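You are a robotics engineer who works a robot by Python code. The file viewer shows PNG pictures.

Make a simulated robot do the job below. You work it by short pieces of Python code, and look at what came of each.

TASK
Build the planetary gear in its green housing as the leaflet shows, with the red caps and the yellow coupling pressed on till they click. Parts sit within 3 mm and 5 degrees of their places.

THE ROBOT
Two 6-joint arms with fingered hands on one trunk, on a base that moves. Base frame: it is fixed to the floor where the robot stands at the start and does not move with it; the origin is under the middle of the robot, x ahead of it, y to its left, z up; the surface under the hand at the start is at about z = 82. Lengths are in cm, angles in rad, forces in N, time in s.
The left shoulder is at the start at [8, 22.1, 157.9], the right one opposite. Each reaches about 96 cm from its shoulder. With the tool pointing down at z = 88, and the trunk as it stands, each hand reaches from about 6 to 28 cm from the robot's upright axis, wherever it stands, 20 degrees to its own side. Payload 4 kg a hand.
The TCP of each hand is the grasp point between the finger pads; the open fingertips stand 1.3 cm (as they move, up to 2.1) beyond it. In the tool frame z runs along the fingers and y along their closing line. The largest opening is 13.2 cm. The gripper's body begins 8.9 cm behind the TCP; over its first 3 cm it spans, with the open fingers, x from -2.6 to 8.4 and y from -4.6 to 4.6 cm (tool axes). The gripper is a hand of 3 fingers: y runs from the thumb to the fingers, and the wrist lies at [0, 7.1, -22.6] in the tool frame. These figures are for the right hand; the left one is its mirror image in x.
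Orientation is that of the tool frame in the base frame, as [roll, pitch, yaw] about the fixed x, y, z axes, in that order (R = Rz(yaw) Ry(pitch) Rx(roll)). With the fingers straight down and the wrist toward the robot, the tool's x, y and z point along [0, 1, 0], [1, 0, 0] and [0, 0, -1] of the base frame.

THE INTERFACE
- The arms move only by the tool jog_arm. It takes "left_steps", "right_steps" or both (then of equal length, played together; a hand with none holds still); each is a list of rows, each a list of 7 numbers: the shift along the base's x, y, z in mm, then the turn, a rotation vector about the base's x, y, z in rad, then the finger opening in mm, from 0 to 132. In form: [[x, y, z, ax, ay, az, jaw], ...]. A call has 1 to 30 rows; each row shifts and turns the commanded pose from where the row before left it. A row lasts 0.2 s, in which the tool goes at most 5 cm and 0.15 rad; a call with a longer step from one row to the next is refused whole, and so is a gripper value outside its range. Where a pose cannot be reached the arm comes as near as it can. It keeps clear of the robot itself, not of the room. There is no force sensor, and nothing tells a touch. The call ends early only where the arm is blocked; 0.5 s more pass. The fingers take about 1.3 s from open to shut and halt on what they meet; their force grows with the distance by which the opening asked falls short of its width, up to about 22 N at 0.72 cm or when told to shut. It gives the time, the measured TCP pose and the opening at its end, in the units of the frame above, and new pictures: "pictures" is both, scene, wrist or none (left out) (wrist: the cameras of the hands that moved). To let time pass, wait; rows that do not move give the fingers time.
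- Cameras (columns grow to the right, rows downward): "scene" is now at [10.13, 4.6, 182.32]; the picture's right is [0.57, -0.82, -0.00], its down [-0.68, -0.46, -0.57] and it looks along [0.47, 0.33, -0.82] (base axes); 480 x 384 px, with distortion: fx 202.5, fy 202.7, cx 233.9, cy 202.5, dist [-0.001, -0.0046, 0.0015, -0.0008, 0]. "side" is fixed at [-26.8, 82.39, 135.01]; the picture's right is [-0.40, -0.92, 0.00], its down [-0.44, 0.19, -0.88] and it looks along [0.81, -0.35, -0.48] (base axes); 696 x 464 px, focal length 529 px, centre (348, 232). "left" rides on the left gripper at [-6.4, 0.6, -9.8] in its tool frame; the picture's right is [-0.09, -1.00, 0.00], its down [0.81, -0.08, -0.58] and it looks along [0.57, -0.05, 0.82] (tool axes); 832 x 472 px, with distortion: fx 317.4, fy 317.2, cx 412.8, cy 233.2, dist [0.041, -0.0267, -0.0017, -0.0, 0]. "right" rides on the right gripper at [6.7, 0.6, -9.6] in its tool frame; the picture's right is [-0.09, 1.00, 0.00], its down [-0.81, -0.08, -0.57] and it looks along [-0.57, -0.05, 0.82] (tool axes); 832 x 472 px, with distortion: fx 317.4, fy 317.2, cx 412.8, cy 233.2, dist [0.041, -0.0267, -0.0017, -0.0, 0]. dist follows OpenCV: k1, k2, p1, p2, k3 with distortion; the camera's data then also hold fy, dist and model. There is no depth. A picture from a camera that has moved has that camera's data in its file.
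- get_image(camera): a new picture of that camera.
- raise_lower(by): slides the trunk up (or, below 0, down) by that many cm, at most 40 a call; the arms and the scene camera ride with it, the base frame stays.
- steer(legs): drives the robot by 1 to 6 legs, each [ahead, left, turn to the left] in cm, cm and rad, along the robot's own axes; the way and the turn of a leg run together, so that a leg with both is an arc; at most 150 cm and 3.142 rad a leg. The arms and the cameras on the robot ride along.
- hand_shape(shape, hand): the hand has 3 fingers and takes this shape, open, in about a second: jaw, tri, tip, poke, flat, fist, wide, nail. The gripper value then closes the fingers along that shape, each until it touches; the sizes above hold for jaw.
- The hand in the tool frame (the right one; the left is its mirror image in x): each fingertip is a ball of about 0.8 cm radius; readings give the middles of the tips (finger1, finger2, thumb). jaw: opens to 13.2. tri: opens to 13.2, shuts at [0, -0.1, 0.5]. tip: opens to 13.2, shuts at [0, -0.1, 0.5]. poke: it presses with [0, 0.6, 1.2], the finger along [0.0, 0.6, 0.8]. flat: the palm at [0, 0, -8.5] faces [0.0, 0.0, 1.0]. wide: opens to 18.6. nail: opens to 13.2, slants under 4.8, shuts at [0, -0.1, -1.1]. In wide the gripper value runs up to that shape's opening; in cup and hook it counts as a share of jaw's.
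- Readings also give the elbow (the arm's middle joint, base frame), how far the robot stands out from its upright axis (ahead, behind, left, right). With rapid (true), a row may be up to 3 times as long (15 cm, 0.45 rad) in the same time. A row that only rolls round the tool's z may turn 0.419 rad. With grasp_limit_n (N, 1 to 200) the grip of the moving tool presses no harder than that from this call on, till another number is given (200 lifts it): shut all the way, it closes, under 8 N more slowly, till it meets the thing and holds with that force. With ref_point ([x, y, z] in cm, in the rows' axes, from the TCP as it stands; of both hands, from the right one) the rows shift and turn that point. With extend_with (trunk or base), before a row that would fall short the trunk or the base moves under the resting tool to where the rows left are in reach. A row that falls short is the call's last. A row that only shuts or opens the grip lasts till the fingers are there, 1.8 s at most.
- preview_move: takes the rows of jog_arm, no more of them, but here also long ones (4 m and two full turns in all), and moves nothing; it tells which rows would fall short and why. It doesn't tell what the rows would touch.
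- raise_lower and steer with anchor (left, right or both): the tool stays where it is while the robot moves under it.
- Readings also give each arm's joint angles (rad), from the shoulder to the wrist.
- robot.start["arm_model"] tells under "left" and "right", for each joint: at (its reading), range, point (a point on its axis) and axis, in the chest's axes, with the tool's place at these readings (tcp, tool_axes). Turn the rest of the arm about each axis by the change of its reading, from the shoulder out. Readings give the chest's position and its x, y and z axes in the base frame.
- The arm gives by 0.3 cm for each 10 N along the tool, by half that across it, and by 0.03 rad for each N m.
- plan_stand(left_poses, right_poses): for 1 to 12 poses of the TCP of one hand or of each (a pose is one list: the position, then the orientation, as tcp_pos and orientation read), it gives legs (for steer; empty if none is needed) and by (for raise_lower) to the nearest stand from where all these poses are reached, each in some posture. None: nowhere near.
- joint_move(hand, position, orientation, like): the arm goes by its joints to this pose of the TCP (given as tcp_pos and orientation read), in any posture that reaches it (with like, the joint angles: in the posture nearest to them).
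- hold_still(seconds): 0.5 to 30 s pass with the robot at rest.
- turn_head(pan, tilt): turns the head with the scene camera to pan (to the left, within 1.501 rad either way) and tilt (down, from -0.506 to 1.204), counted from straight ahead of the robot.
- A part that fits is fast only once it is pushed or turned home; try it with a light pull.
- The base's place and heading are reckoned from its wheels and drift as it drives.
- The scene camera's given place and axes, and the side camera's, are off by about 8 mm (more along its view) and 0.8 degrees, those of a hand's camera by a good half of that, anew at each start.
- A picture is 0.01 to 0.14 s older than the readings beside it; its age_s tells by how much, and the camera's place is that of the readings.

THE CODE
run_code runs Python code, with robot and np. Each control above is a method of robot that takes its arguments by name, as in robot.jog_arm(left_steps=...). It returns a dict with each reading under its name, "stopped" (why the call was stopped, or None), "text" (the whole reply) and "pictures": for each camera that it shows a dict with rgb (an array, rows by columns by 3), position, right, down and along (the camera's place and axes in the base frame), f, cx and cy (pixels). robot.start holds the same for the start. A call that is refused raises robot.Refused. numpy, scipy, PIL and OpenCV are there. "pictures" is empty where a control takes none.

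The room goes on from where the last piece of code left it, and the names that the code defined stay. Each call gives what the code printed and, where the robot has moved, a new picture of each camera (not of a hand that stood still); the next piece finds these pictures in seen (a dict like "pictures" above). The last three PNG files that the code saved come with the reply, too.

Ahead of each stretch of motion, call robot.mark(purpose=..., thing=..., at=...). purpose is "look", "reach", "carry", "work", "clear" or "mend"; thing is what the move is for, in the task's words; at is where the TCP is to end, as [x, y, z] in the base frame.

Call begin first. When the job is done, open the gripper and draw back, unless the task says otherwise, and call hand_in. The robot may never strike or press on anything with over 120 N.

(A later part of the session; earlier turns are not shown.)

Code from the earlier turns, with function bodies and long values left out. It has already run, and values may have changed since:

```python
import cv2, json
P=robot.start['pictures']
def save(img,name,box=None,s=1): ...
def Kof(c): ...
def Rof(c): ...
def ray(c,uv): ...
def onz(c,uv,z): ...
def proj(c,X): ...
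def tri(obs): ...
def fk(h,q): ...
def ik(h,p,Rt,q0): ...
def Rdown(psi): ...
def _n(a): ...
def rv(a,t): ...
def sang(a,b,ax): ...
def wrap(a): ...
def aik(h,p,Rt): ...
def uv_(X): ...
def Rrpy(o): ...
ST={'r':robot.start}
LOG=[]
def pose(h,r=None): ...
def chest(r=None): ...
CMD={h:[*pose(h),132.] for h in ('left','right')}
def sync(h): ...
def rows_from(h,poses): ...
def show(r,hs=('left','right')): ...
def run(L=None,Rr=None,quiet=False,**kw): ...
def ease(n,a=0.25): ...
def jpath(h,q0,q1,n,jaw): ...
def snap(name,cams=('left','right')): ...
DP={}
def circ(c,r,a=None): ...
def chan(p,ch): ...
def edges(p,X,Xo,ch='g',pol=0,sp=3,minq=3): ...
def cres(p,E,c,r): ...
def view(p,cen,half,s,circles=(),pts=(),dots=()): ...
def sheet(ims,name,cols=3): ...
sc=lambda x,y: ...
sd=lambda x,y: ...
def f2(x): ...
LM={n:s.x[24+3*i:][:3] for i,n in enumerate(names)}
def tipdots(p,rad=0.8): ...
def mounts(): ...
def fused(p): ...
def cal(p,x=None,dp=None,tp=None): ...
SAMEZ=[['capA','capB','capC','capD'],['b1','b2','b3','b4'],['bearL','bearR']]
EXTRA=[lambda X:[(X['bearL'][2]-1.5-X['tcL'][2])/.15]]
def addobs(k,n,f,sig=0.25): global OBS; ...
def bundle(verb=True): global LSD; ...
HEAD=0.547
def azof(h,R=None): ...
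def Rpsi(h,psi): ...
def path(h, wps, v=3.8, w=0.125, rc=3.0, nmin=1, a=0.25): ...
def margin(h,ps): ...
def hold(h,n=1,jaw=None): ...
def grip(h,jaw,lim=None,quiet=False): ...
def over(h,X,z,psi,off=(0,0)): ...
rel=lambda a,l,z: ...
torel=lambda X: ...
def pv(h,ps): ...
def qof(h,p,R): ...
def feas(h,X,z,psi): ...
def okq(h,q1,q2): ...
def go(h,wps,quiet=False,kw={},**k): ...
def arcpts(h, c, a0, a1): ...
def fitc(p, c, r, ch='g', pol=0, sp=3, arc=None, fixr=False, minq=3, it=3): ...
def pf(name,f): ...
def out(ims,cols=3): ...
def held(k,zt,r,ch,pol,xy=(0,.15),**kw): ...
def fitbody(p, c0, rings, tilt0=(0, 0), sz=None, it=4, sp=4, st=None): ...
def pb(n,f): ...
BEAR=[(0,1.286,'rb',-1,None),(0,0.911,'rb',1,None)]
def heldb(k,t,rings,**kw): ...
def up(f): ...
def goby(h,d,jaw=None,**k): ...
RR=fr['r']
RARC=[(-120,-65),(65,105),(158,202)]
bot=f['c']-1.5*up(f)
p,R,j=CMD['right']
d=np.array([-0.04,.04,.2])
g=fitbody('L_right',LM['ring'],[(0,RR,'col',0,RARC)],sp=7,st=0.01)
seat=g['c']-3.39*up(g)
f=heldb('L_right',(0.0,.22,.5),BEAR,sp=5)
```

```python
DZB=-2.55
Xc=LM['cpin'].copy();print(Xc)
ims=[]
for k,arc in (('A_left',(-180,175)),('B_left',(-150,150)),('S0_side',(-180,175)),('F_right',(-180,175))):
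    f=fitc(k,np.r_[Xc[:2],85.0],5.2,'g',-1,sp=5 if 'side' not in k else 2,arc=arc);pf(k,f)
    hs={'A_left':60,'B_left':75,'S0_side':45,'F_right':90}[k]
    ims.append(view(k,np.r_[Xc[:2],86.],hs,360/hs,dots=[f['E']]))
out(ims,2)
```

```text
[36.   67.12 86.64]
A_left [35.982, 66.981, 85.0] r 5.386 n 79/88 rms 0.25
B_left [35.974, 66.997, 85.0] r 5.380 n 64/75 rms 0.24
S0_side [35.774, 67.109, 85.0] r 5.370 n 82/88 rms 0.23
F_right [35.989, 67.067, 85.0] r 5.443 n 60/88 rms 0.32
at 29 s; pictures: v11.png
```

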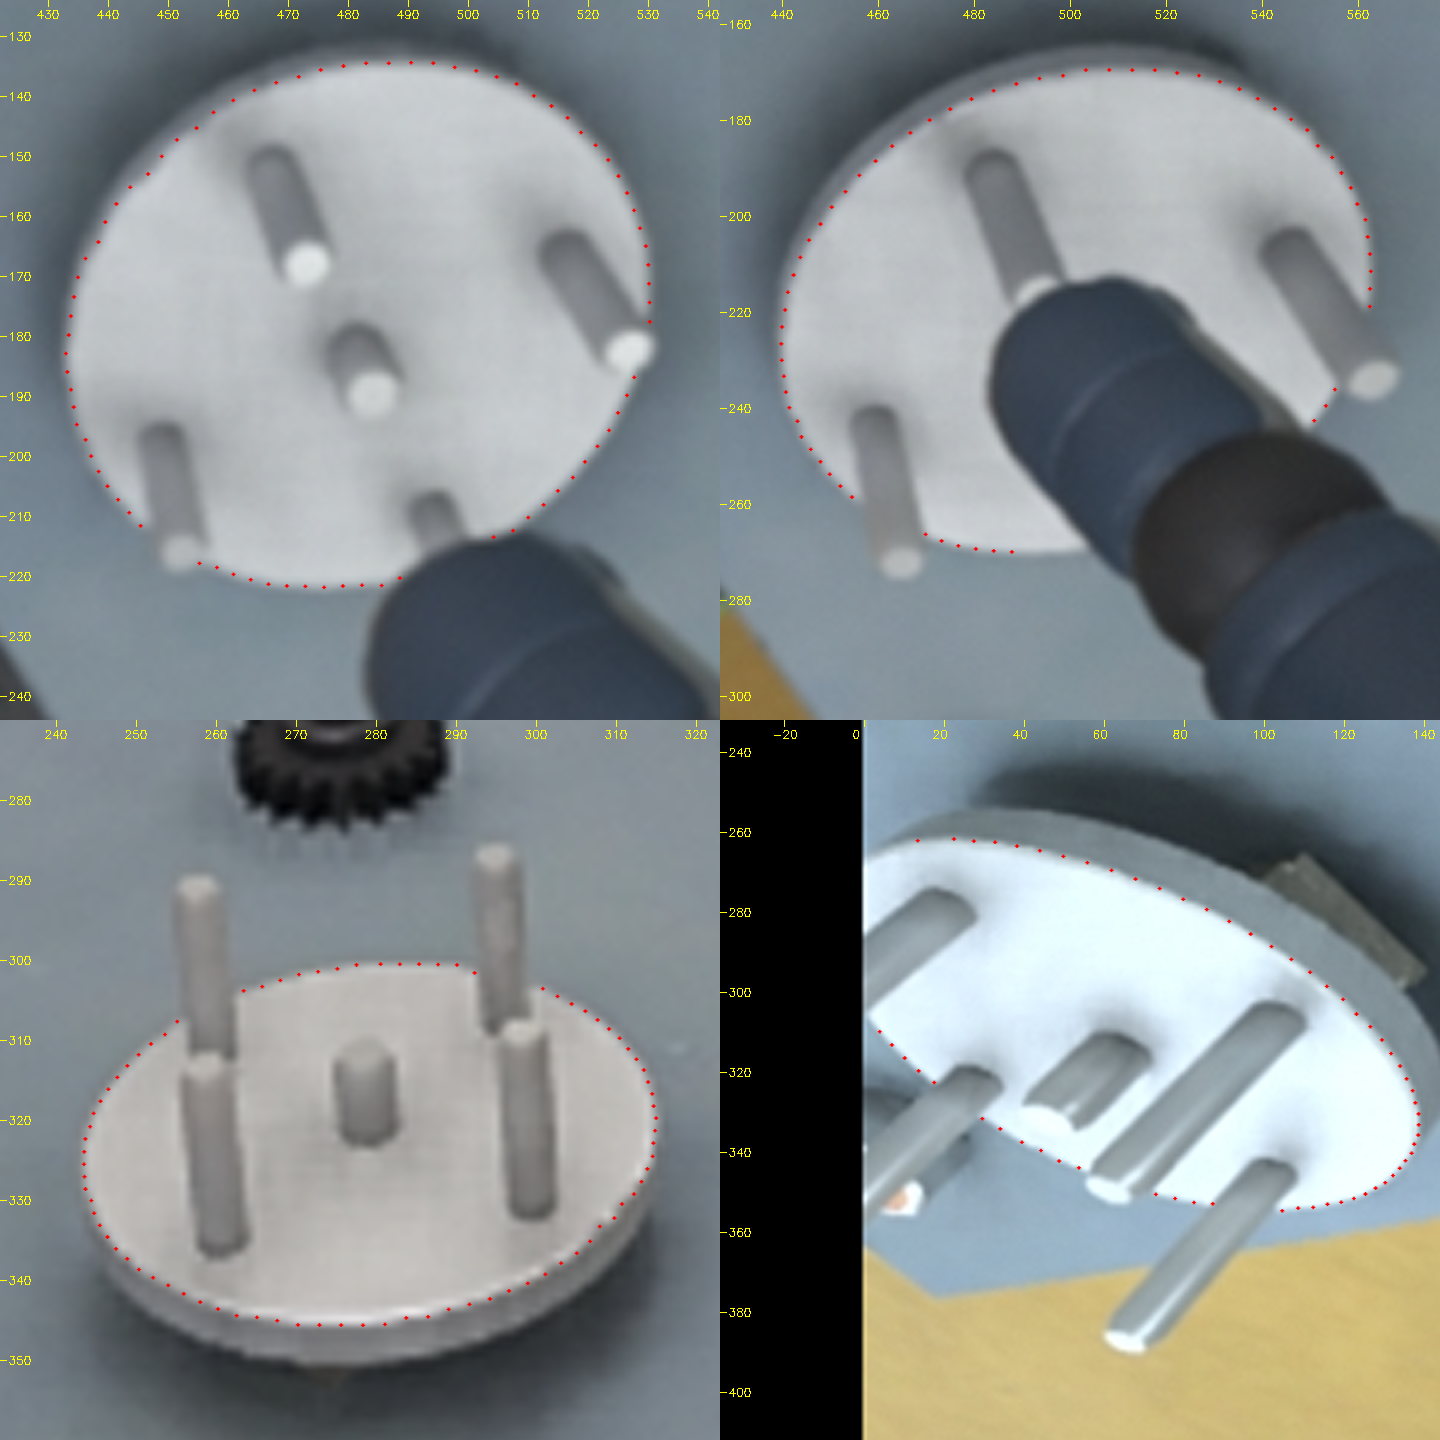

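```python
LM['plate']=np.array([35.98,67.0,85.0])
for k,arc in (('A_left',(-180,175)),('B_left',(-150,150)),('S0_side',(-180,175)),('F_right',(-180,175))):
    addobs(k,'plate',fitc(k,LM['plate'],5.38,'g',-1,sp=2,arc=arc),.3)
po={'p1':{'A_left':(473,168),'S0_side':(262.5-3.7,313.3)},'p2':{'A_left':(526.7,182.3),'B_left':(563,234),'S0_side':(257.8,290.8)},
    'p3':{'S0_side':(295,287),'F_right':(61.5,349)},'p4':{'A_left':(452,216),'B_left':(464.8,272),'S0_side':(298.2,308.8),'F_right':(65.5,387)}}
for n,d in po.items():
    LM[n]=tri([(cal(k),uv) for k,uv in d.items()])[0]
    for k,uv in d.items(): addobs(k,n,uv,.5)
addobs('A_left','cpin',(484,189.5),.5);addobs('F_right','cpin',(46,331.5),.5);addobs('S0_side','cpin',(278.6,311.5),.7)
SAMEZ.append(['p1','p2','p3','p4']);EXTRA.append(lambda X:(X['plate'][:2]-X['cpin'][:2])/.02)
addobs('G_right','ring',fitbody('G_right',LM['ring'],[(0,RR,'col',0,RARC)],sp=7,st=0.01),.4)
bundle()
for n in ('plate','cpin','p1','p2','p3','p4','ring','seat','bearR','tcL'):
    d=LM[n]-LM['plate'];print(n,LM[n],LSD[n],'r %.2f az(rel head) %.1f'%(np.hypot(*d[:2]),np.degrees(np.arctan2(d[1],d[0])-HEAD)))
c=cal('F_right');print('plate bottom?');
out([view('F_right',(70,300),(80,80),5,[(LM['plate']-[0,0,.8],5.38),(LM['plate'],.55),(LM['cpin'],.55),(LM['p3'],.42),(np.r_[LM['p3'][:2],LM['plate'][2]],.45)]),view('G_right',(50,380),(80,80),5,[(LM['plate']-[0,0,.8],5.38)])])
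```

```text
left [ 0.01 -0.45 -0.28] [ 0.06 -0.51 -0.23] +- [0.07 0.07 0.13] [0.19 0.16 0.17]
right [-0.31  0.82  0.02] [-0.04  0.18  0.16] +- [0.06 0.06 0.12] [0.11 0.11 0.09]
side [-0.82  0.06 -0.17] [ 0.15 -0.14 -0.43] +- [0.27 0.31 0.32] [0.18 0.14 0.18]
scene [0.03 0.45 0.64] [ 0.27 -0.01 -0.54] +- [0.44 0.48 0.28] [0.3  0.26 0.17]
rms 0.42487688940919455
plate [36.   66.98 84.99] [0.07 0.08 0.12] r 0.00 az(rel head) -31.3
cpin [36.   66.98 86.8 ] [0.07 0.08 0.12] r 0.00 az(rel head) -124.8
p1 [33.96 70.38 89.02] [0.08 0.09 0.12] r 3.97 az(rel head) 89.6
p2 [39.46 69.01 89.02] [0.08 0.09 0.12] r 4.02 az(rel head) -1.0
p3 [38.07 63.53 89.02] [0.1  0.09 0.11] r 4.02 az(rel head) -90.4
p4 [32.56 64.91 89.02] [0.07 0.09 0.11] r 4.01 az(rel head) -180.3
ring [57.12 43.51 86.82] [0.07 0.07 0.11] r 31.58 az(rel head) -79.3
seat [57.12 43.51 83.43] [0.07 0.07 0.14] r 31.58 az(rel head) -79.3
bearR [69.9   0.06 83.44] [0.08 0.06 0.13] r 75.02 az(rel head) -94.5
tcL [16.57 80.62 81.94] [0.14 0.11 0.19] r 23.74 az(rel head) 113.6
plate bottom?
at 29 s; pictures: v12.png
```

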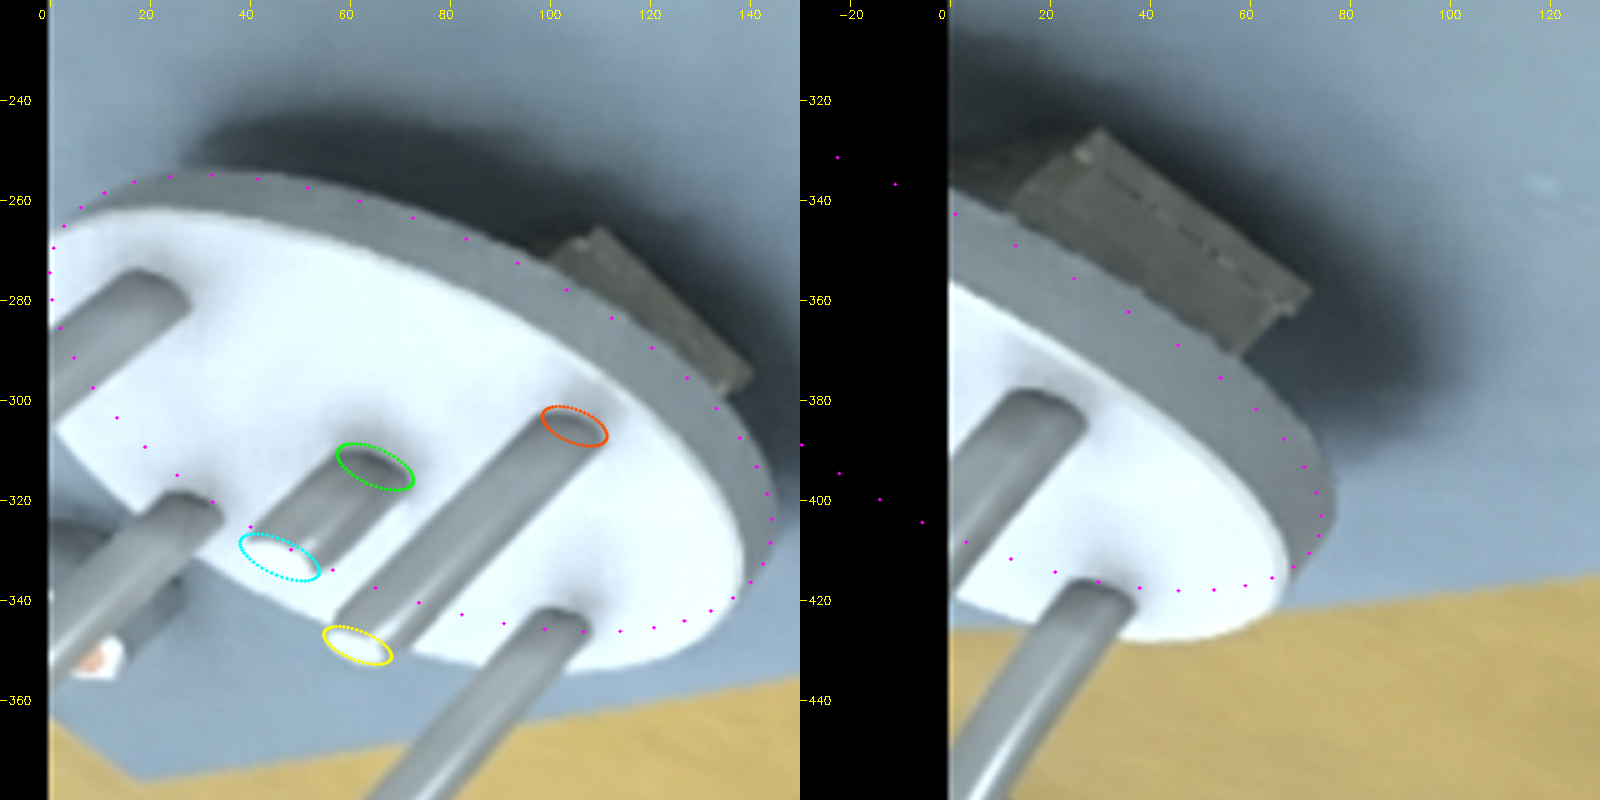

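```python
c=cal('G_right');o=c['Rt'].T@(c['position']-c['tcp']);print(o)
def tray(c,uv): return c['Rt'].T@ray(c,uv)[0]
d1,d2=tray(c,(540,161)),tray(c,(521,223))
A=np.c_[d1,-d2];s_=np.linalg.lstsq(A,np.array([2.4,0,0]),rcond=None)[0];print('DIP',o+d1*s_[0],o+d2*s_[1])
for nm,uv in (('PIP',(641,211)),('thumb IP',(338,232)),('thumb MP',(232,272))):
    d=tray(c,uv)
    for x in ((2.1,2.3) if nm=='PIP' else (0,1.1)): print(nm,o+d*(x-o[0])/d[0])
out([view('G_right',(420,270),(270,170),3)])
```

```text
[  5.99   0.21 -10.07]
DIP [ 1.79  3.72 -0.69] [-0.57  3.42 -0.56]
PIP [ 2.1   4.57 -4.32]
PIP [ 2.3   4.35 -4.62]
thumb IP [ 0.   -2.98 -1.1 ]
thumb IP [ 1.1  -2.39 -2.75]
thumb MP [ 0.   -5.86 -2.85]
thumb MP [ 1.1  -4.75 -4.18]
at 29 s; pictures: v13.png
```

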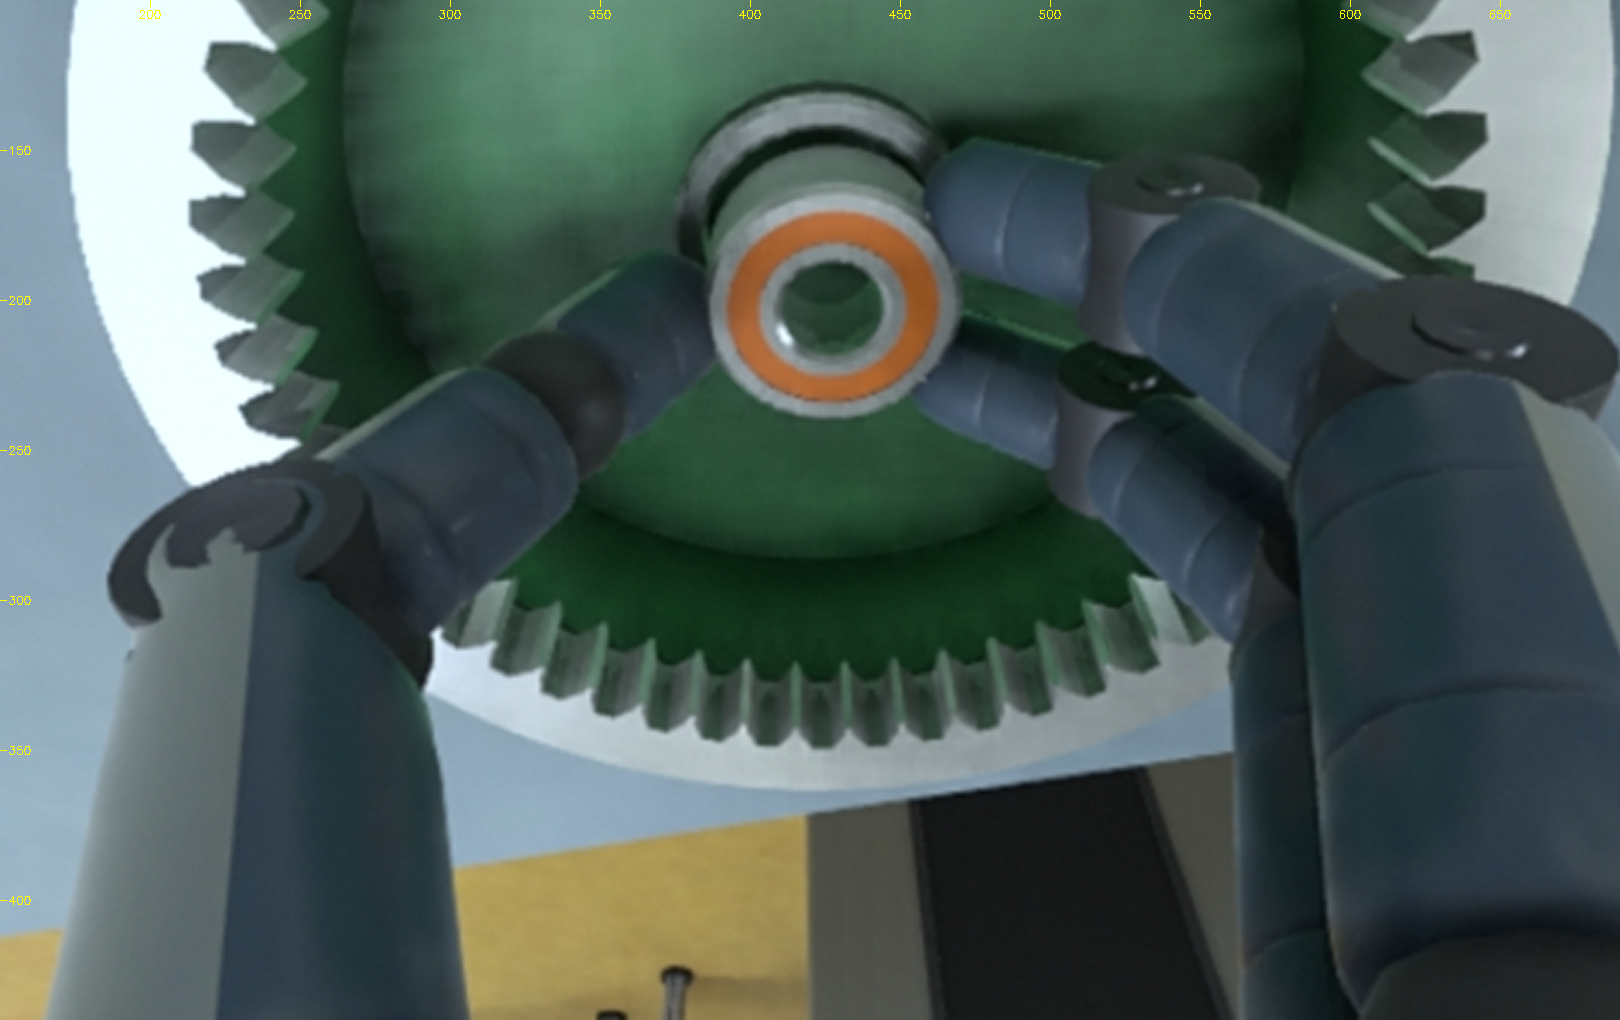

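```python
def both(wl,wr,kl={},kr={},delay=(0,0),**kw):
    L=hold('left',delay[0])+path('left',wl,**kl);Rr=hold('right',delay[1])+path('right',wr,**kr)
    n=max(len(L),len(Rr));L+=[L[-1]]*(n-len(L));Rr+=[Rr[-1]]*(n-len(Rr))
    assert min(margin('left',L),margin('right',Rr))>0.02,(margin('left',L),margin('right',Rr))
    t=robot.preview_move(left_steps=rows_from('left',L),right_steps=rows_from('right',Rr))['text'].split('\n')[0];assert t.startswith('every'),t
    r=run(L,Rr,**kw)
    for l in r['text'].split('\n'):
        if 'reach' in l or 'block' in l: print('!!',l)
    return r
# the commanded pose of the right hand is off from my record since the short stop: take over the measured offset
CMD['right'][0]=CMD['right'][0]+np.array([0.3,-0.05,0.15])
ZT=81.93
robot.mark(purpose='reach',thing='carrier',at=list(over('left',LM['cpin'],86.55,134.5,(0,.3))))
p=CMD['right'][0]
both([(over('left',LM['cpin'],96,134.5,(0,.3)),134.5,30),(over('left',LM['cpin'],91.2,134.5,(0,.3)),134.5,26)],
     [(np.r_[p[:2],94],None,38),(over('right',LM['b1'],94,100,(0,.2)),100,34),(over('right',LM['b1'],87.2,100,(0,.2)),100,34)],kl=dict(v=2),kr=dict(rc=5))
snap('M')
f=fitc('M_left',LM['plate'],5.38,'g',-1,sp=8,arc=(-65,65));pf('plate',f)
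c=cal('M_left');out([view(c,(415,190),(200,150),3.5,[(LM['plate'],5.38),(LM['cpin'],.5)]+[(LM[n],.35) for n in('p1','p2','p3','p4')],dots=tipdots(c))])
```

```text
t 31.2 stopped None chest [26.76, 23.49, 148.97]
  left [36.39 66.72 91.1 ] err [ 0.1  -0.18 -0.1 ] rot [-0.18  0.01  0.28] w 2.81 q [0.695, -0.401, 0.0, 2.103, 0.696, -1.621, 1.721]
  right [67.77 22.8  87.29] err [0.03 0.06 0.09] rot [-0.05  0.04  0.32] w 3.58 q [0.264, -0.314, 0.0, 1.932, 0.696, -1.665, 1.532]
plate [35.948, 66.763, 84.985] r 5.447 n 22/32 rms 0.31
at 31 s; pictures: scene, right, left, side, v14.png
```

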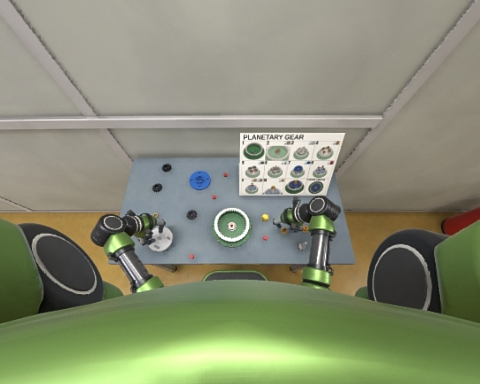

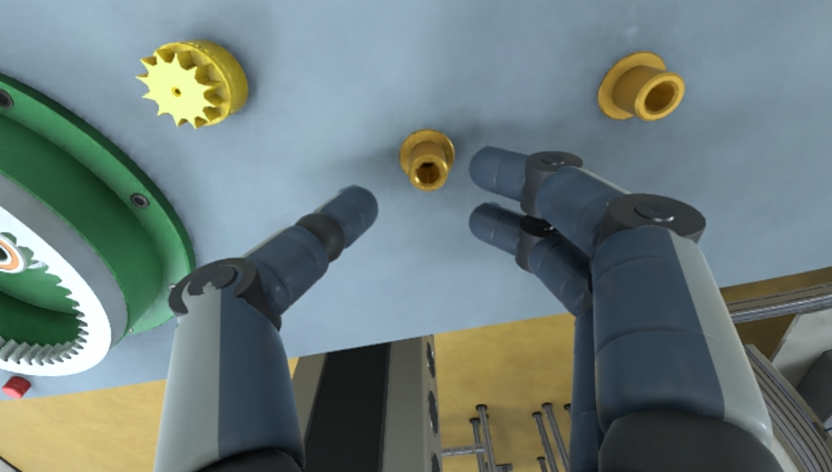

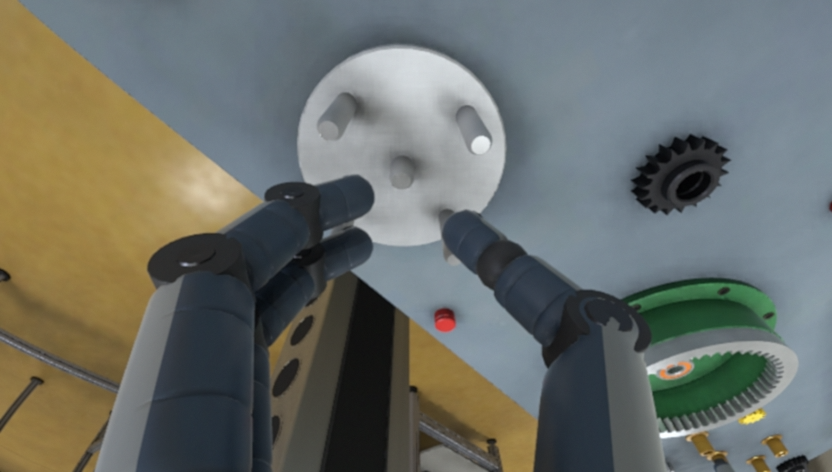

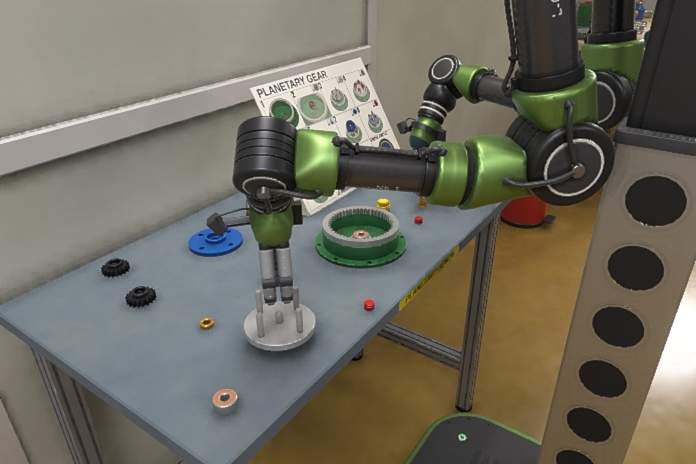

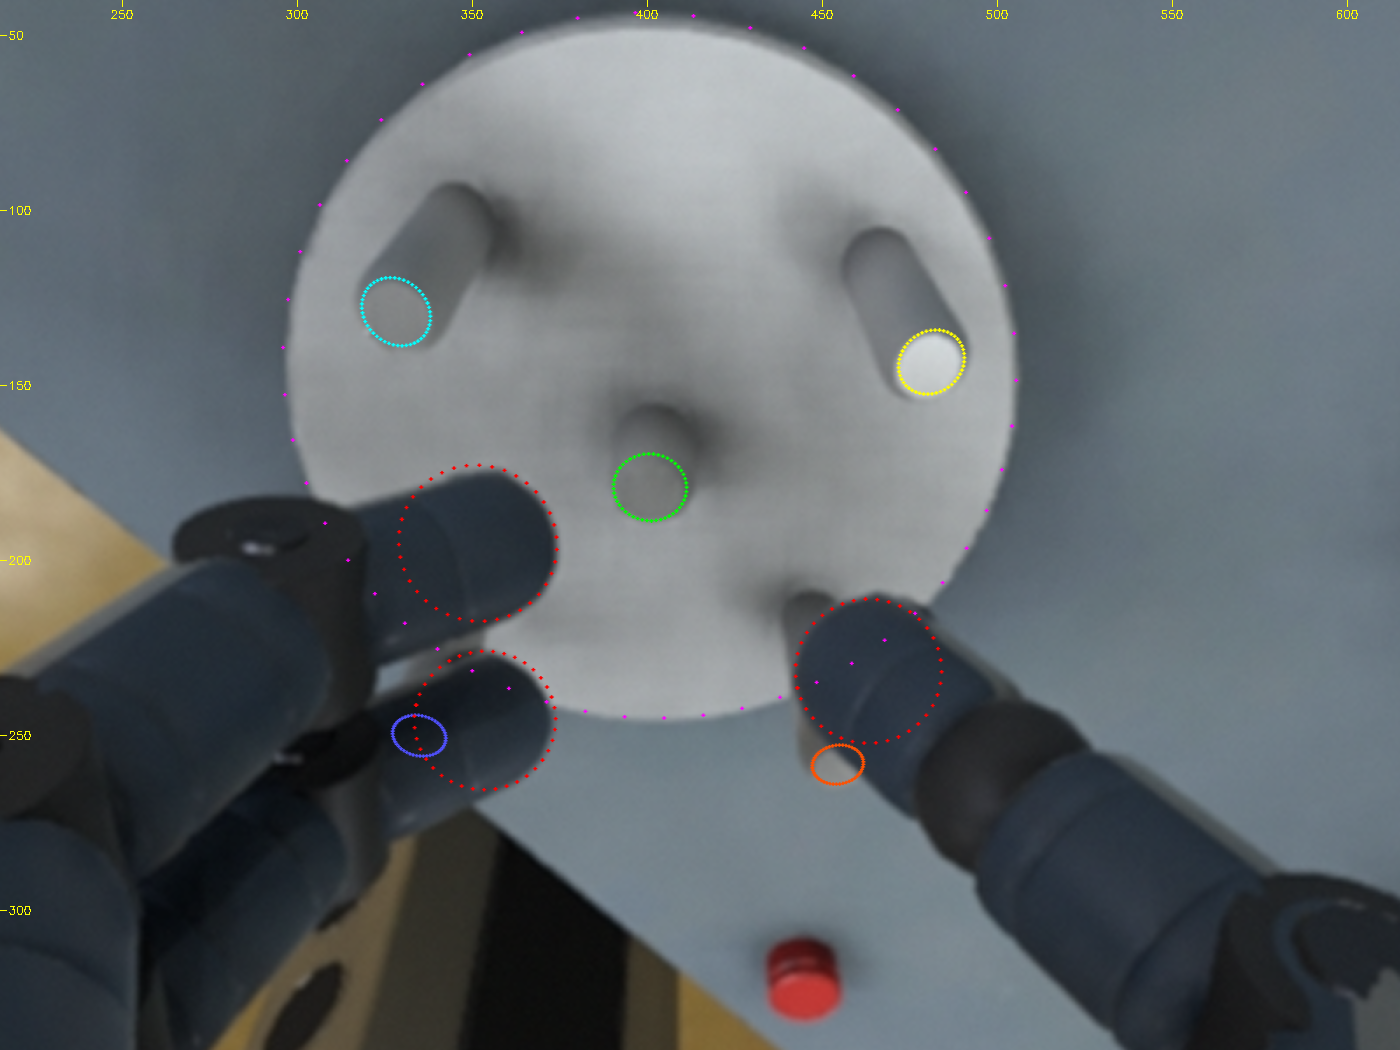

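```python
f=fitc('M_left',LM['plate'],5.38,'g',-1,sp=3,arc=[(-110,110),(160,200)]);pf('plate',f);addobs('M_left','plate',f,.3)
g=fitc('M_left',LM['p2'],.33,'g',-1,sp=3);pf('p2',g);addobs('M_left','p2',g,.3)
addobs('M_left','p1',(328.5,129.7),.8)
LM['bear1']=LM['ring']+[0,0,DZB]
g=fitc('M_left',LM['bear1'],1.28,'rb',-1,sp=3);pf('bear1',g);addobs('M_left','bear1',g,.4)
addobs('L_right','bear1',heldb('L_right',(-0.09,.22,.56),BEAR),.3);addobs('L_right','ring',fitbody('L_right',LM['ring'],[(0,RR,'col',0,RARC)],sp=7,st=0.01),.4)
g=fitc('M_left',LM['ring'],RR,'col',0,sp=3,arc=[(-170,20)]);pf('ring',g);g2=fitc('M_left',LM['ring'],RR,'col',0,sp=3,arc=[(-20,170)]);pf('ring',g2);g=max(g,g2,key=lambda f:f['n']);addobs('M_left','ring',g,.4)
e=fitc('M_left',LM['capC'],.89,'rg',-1,sp=3,arc=(90,270),fixr=True);pf('capC',e);addobs('M_left','capC',e,.4)
for n in('b1','b2'):
    e=fitc('M_right',LM[n],0.52,'g',1,sp=3);pf(n,e);addobs('M_right',n,e,.5)
addobs('M_right','coup',(176.5,91.5),.5)
EXTRA.append(lambda X:np.r_[(X['ring'][:2]-X['bear1'][:2])/.03,(X['bear1'][2]-X['ring'][2]-DZB)/.04])
bundle()
for n in ('plate','cpin','ring','bear1','b1','coup','bearR','tcL'): print(n,LM[n],LSD[n])
c=cal('M_left');print(DP['M_left'][:3],c['tcp'])
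for n in ('plate','p1','p2','p3','p4'): print(n,c['Rt'].T@(LM[n]-c['tcp']))
```

```text
plate [36.014, 66.932, 84.985] r 5.369 n 51/65 rms 0.32
p2 [39.43, 68.97, 89.019] r 0.348 n 88/88 rms 0.13
bear1 [57.294, 42.994, 84.267] r 1.299 n 88/88 rms 0.38
ring [57.222, 42.926, 86.817] r 7.849 n 42/47 rms 0.12
ring [57.031, 43.645, 86.817] r 7.128 n 18/47 rms 0.24
capC [37.049, 51.018, 82.977] r 0.890 n 45/45 rms 0.20
b1 [67.832, 22.608, 84.026] r 0.526 n 77/88 rms 0.21
b2 [73.354, 14.939, 84.007] r 0.527 n 75/88 rms 0.18
left [ 0.01 -0.47 -0.25] [ 0.02 -0.52 -0.05] +- [0.07 0.06 0.12] [0.16 0.14 0.13]
right [-0.3   0.85  0.02] [-0.08  0.18  0.16] +- [0.06 0.05 0.11] [0.11 0.1  0.09]
side [-0.73 -0.14 -0.38] [ 0.28 -0.09 -0.34] +- [0.24 0.29 0.29] [0.16 0.13 0.17]
scene [0.05 0.51 0.64] [ 0.25  0.02 -0.49] +- [0.43 0.48 0.27] [0.3  0.26 0.17]
rms 0.482242083874792
plate [36.   66.99 84.95] [0.06 0.07 0.1 ]
cpin [36.   66.98 86.78] [0.06 0.07 0.11]
ring [57.1  43.51 86.8 ] [0.06 0.06 0.1 ]
bear1 [57.08 43.49 84.31] [0.06 0.06 0.11]
b1 [67.79 22.58 84.01] [0.06 0.06 0.1 ]
coup [68.44 32.66 84.52] [0.07 0.1  0.13]
bearR [69.88  0.06 83.43] [0.07 0.05 0.11]
tcL [16.52 80.58 81.92] [0.12 0.11 0.19]
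[ 0.01  0.03 -0.04] [36.27 66.78 91.02]
plate [-0.15  0.31  6.06]
p1 [-2.96  3.11  2.01]
p2 [-2.95 -2.51  2.  ]
p3 [ 2.73 -2.53  2.02]
p4 [2.7  3.15 2.02]
at 31 s; pictures: none, as the robot has not moved
```

```python
d=c['Rt']@np.array([-0.14,0,0]);p=CMD['left'][0]
go('left',[(p+d+[0,0,-.7],None,None),(p+d+[0,0,86.5-c['tcp'][2]],None,22)],v=1.5)
grip('left',0,8)
snap('N',['left'])
PLATE=[(0,5.38,'g',-1,[(-60,60),(165,195)])]
f=fitbody('N_left',LM['plate'],PLATE,st=.02);pb('N',f)
c=cal('N_left');out([view(c,(415,190),(200,150),3.5,[(LM['plate'],5.38),(LM['cpin'],.5)]+[(LM[n],.35) for n in('p1','p2','p3','p4')],dots=tipdots(c)+[f['E']])])
```

```text
t 32.4 stopped None chest [26.77, 23.5, 148.96]
  left [36.31 66.88 86.57] err [-0.01 -0.16 -0.11] rot [-0.18  0.01  0.28] w 2.3 q [0.695, -0.391, 0.0, 1.965, 0.696, -1.524, 1.639]
t 34.1 stopped None chest [26.73, 23.55, 149.01]
  left [36.36 66.83 86.57] err [ 0.04 -0.21 -0.11] rot [-0.18  0.01  0.28] w 0.05 q [0.695, -0.391, 0.0, 1.965, 0.696, -1.524, 1.639]
  tips [[-1.26, 0.86, 0.5], [1.19, 0.8, 0.48], [0.0, -0.88, 0.38]]
N c [35.932, 67.048, 84.943] tool [0.03, 0.429, 1.628] tilt [0.0, 0.2] rms 0.12 n 38
at 34 s; pictures: scene, left, side, v15.png
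```

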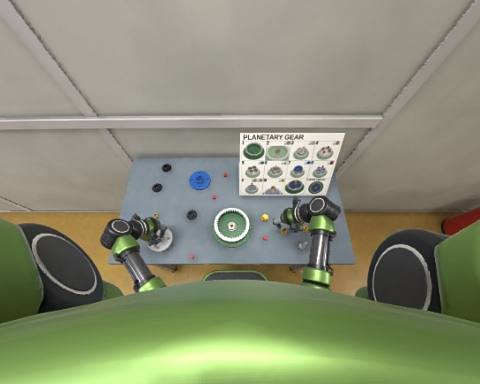

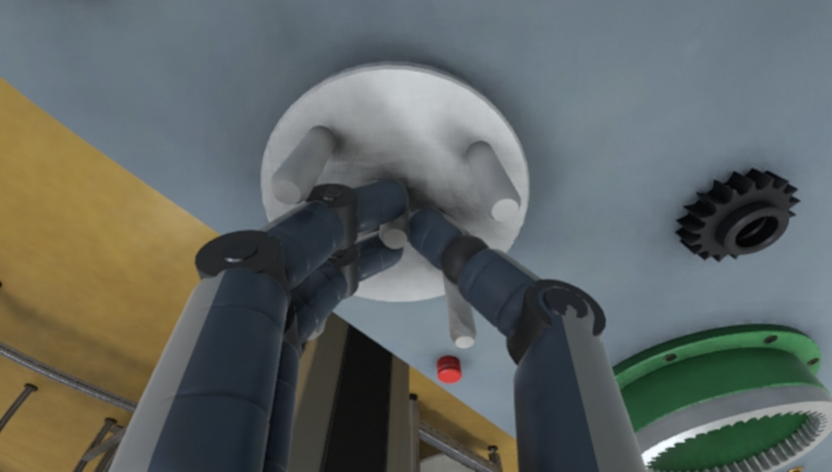

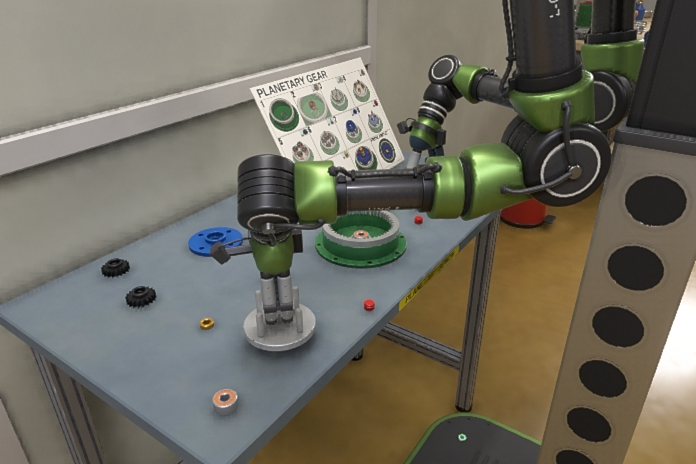

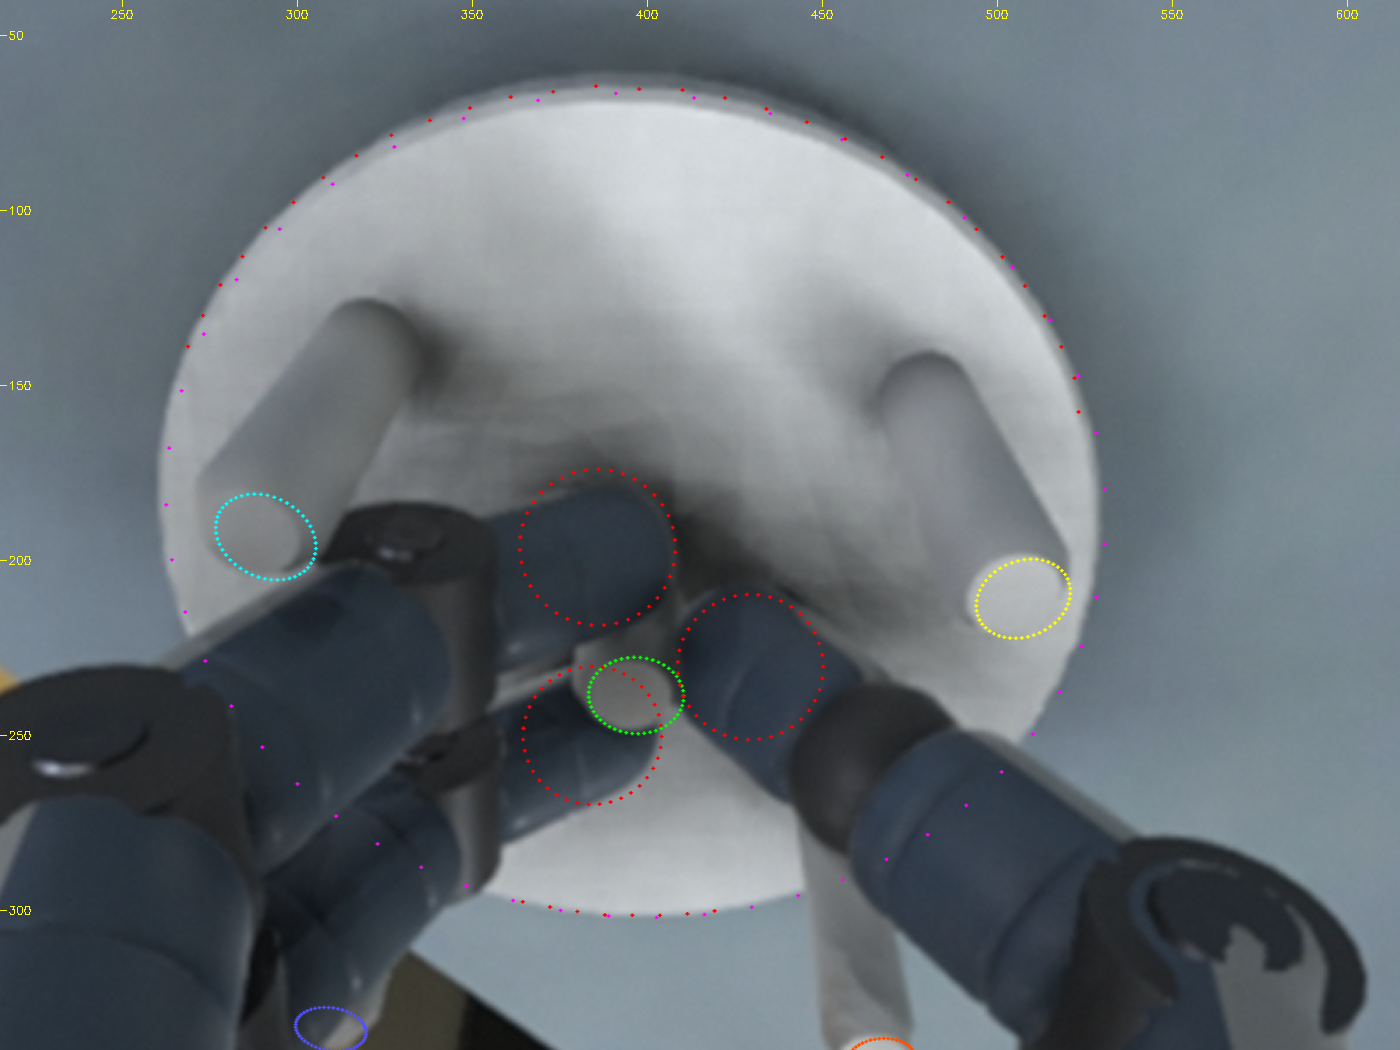

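```python
robot.mark(purpose='carry',thing='carrier',at=[57.3,43.3,86.8])
goby('left',[0,0,1.0],v=.5,kw=dict(grasp_limit_n=20))
print(ST['r']['left_fingertips'])
snap('O',['left'])
f=heldb('O_left',f['t'],PLATE,sp=6);pb('O',f)
c=cal('O_left');out([view(c,(415,190),(200,150),3,dots=[f['E']])])
```

```text
t 35.1 stopped None chest [26.74, 23.51, 149.02]
  left [36.32 66.89 87.68] err [-0.   -0.15 -0.  ] rot [-0.17  0.01  0.17] w 0.0 q [0.696, -0.393, 0.0, 1.998, 0.696, -1.548, 1.656]
[[-1.24, 0.2, 0.19], [1.23, 0.15, 0.31], [-0.08, -0.35, 0.15]]
O c [35.633, 67.041, 85.506] tool [0.06, 0.66, 2.157] tilt [9.5, -2.8] rms 0.25 n 37
at 35 s; pictures: scene, left, side, v16.png
```

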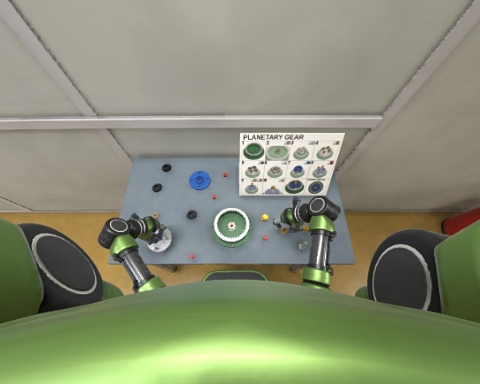

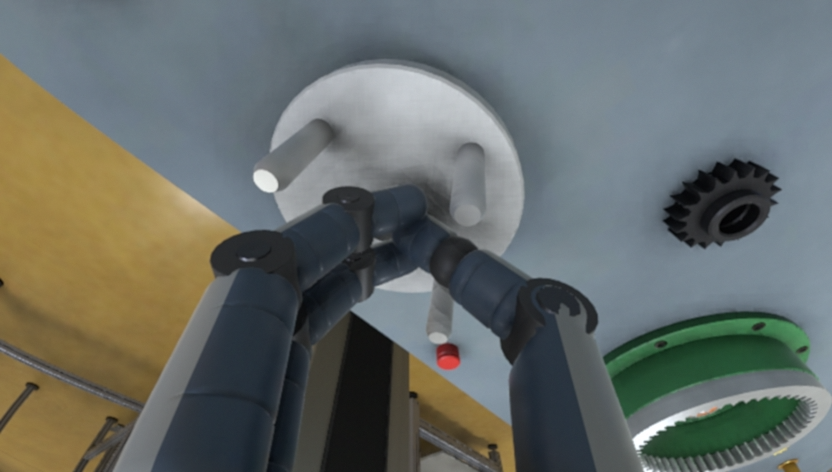

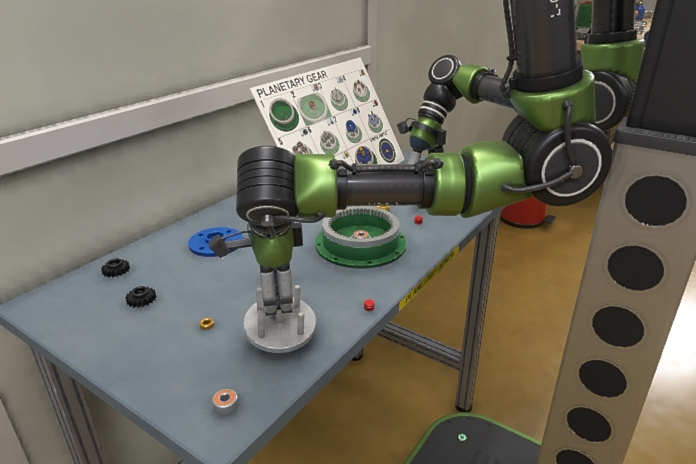

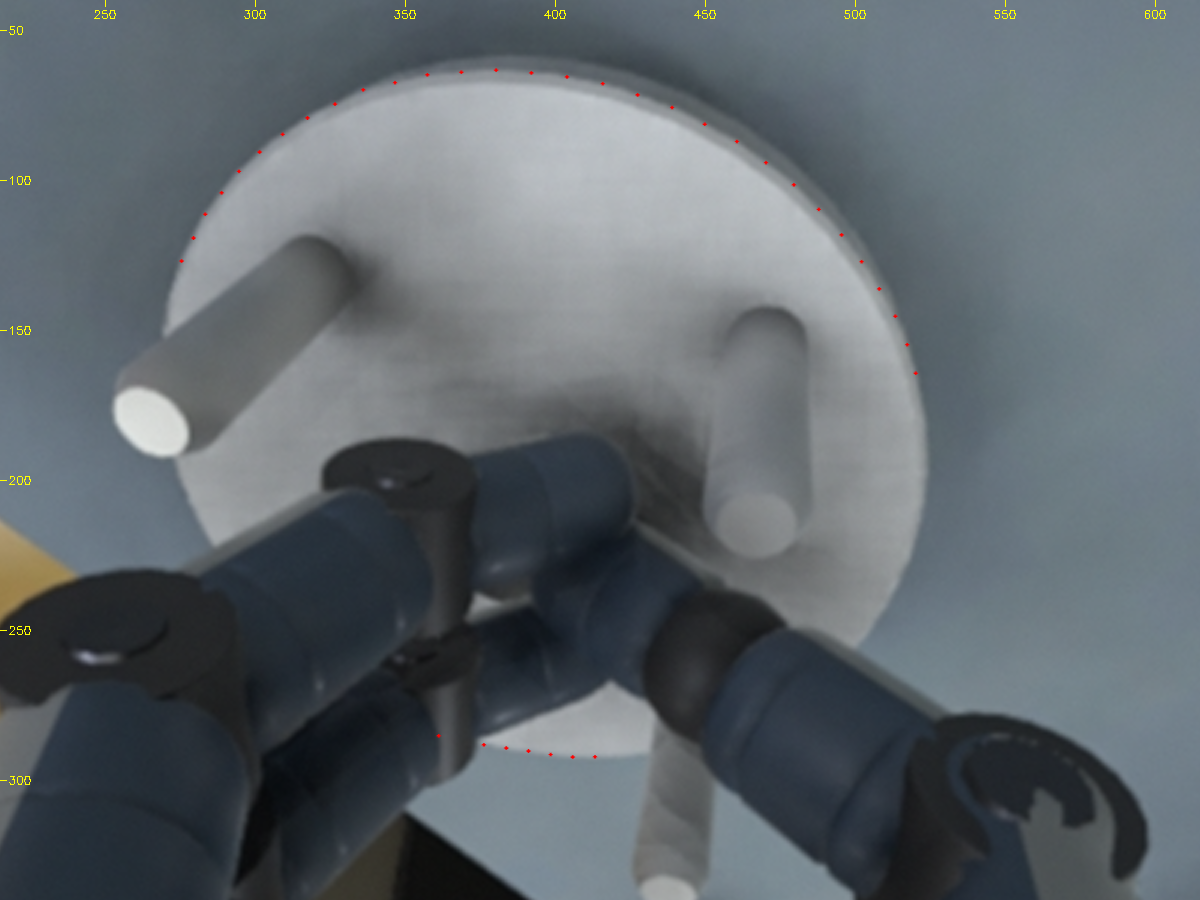

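```python
robot.mark(purpose='mend',thing='carrier',at=list(CMD['left'][0]-[0,0,1.2]))
p,R,j=CMD['left']
run(L=[(p+[0,0,-.25],R,0),(p+[0,0,-.5],R,0),(p+[0,0,-.5],R,14)],grasp_limit_n=8)
print(ST['r']['left_fingertips'])
snap('P',['left'])
f=fitbody('P_left',LM['plate'],PLATE,sp=5);pb('P',f)
c=cal('P_left');out([view(c,(415,190),(200,150),3,dots=[f['E']])])
```

```text
t 36.8 stopped None chest [26.69, 23.55, 149.01]
  left [36.26 67.07 87.17] err [-0.06  0.03 -0.01] rot [-0.14  0.13  0.28] w 1.44 q [0.698, -0.393, 0.0, 1.983, 0.696, -1.538, 1.646]
[[-1.23, 1.65, 0.44], [1.24, 1.6, 0.46], [0.01, -1.6, 0.39]]
P c [36.001, 67.061, 84.972] tool [0.021, 0.302, 2.174] tilt [0.1, 0.2] rms 0.19 n 37
at 37 s; pictures: scene, left, side, v17.png
```

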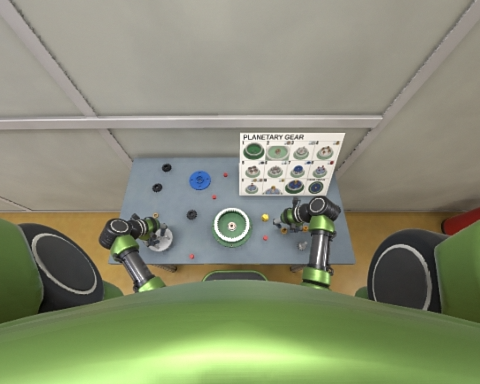

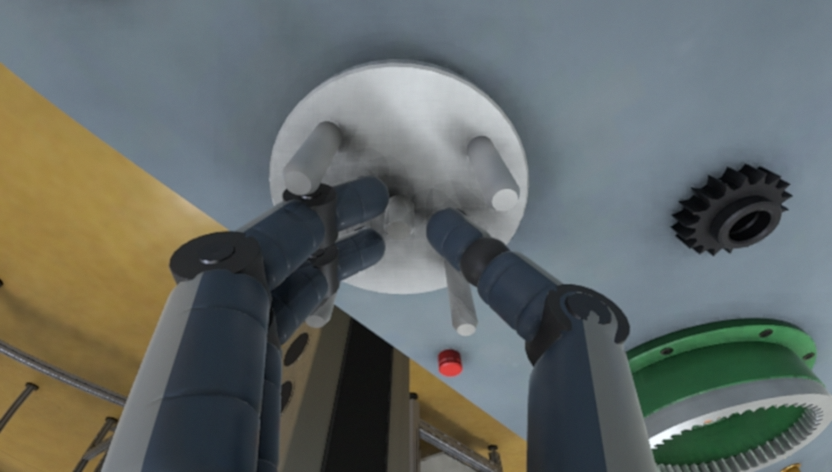

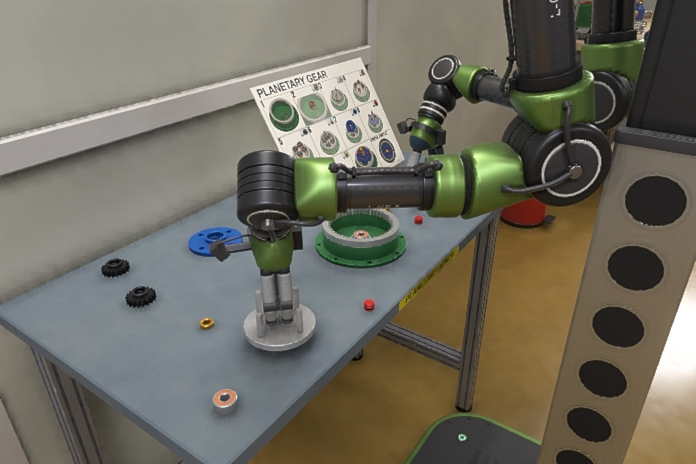

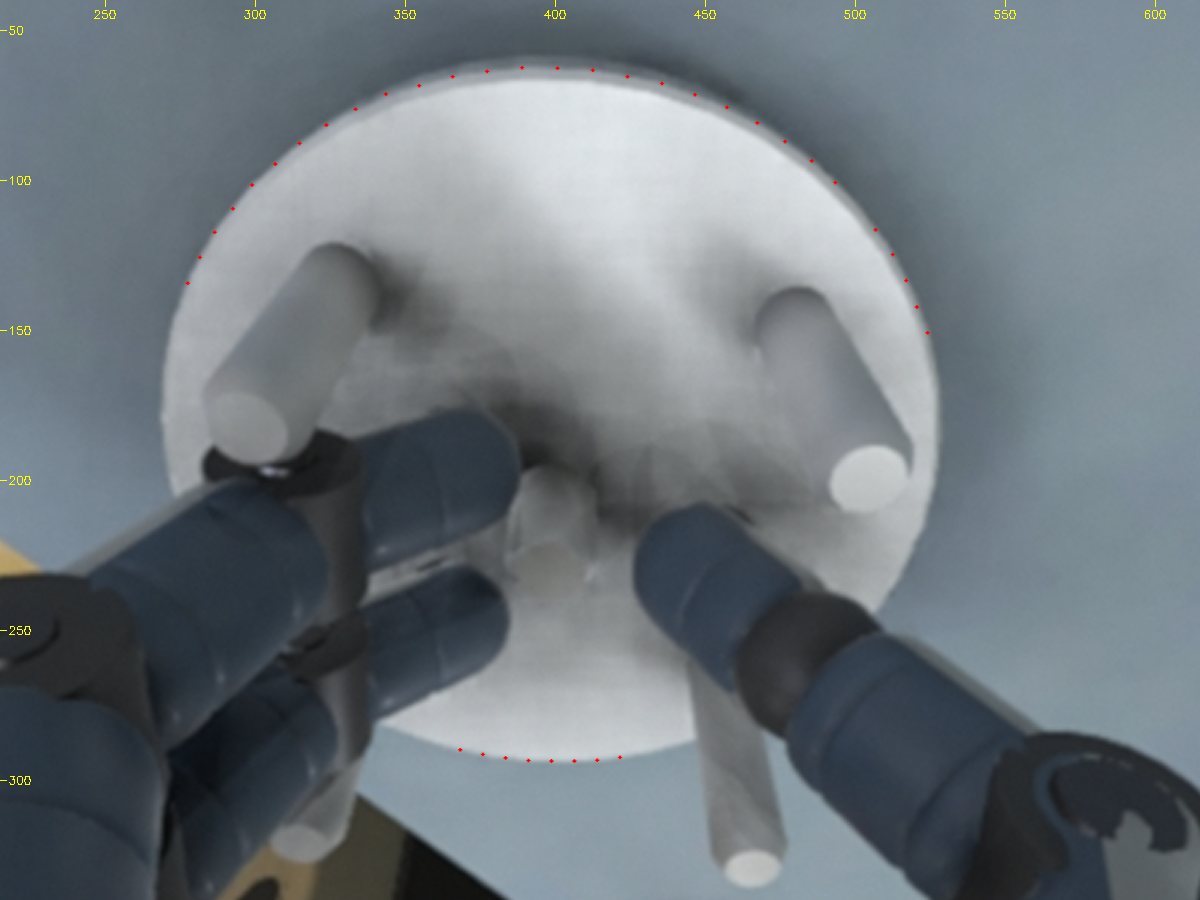

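```python
goby('left',[0,0,-.8],v=.5,quiet=True)
grip('left',1.0,7)
robot.mark(purpose='carry',thing='carrier',at=[57.3,43.3,86.8])
goby('left',[0,0,1.0],v=.5)
print(ST['r']['left_fingertips'])
snap('Q',['left'])
f=heldb('Q_left',(0,.4,1.6),PLATE,sp=8);pb('Q',f)
c=cal('Q_left');out([view(c,(415,190),(200,150),3,dots=[f['E']])])
```

```text
t 38.6 stopped None chest [26.77, 23.39, 148.89]
  left [36.33 67.1  86.64] err [0.01 0.06 0.26] rot [-0.09 -0.13  0.17] w 0.07 q [0.7, -0.387, 0.0, 1.962, 0.7, -1.525, 1.634]
  tips [[-1.24, 0.7, 0.51], [1.21, 1.2, 0.63], [0.05, -1.04, 0.38]]
t 39.6 stopped None chest [26.73, 23.48, 148.98]
  left [36.28 66.93 87.13] err [-0.04 -0.11 -0.25] rot [-0.2  -0.1   0.17] w 0.13 q [0.702, -0.394, 0.0, 1.984, 0.698, -1.539, 1.644]
[[-1.19, 0.56, 0.39], [1.17, 1.05, 0.49], [-0.02, -0.68, 0.28]]
Q c [35.88, 67.06, 85.319] tool [0.072, 0.415, 1.85] tilt [6.0, -0.5] rms 0.16 n 38
at 40 s; pictures: scene, left, side, v18.png
```

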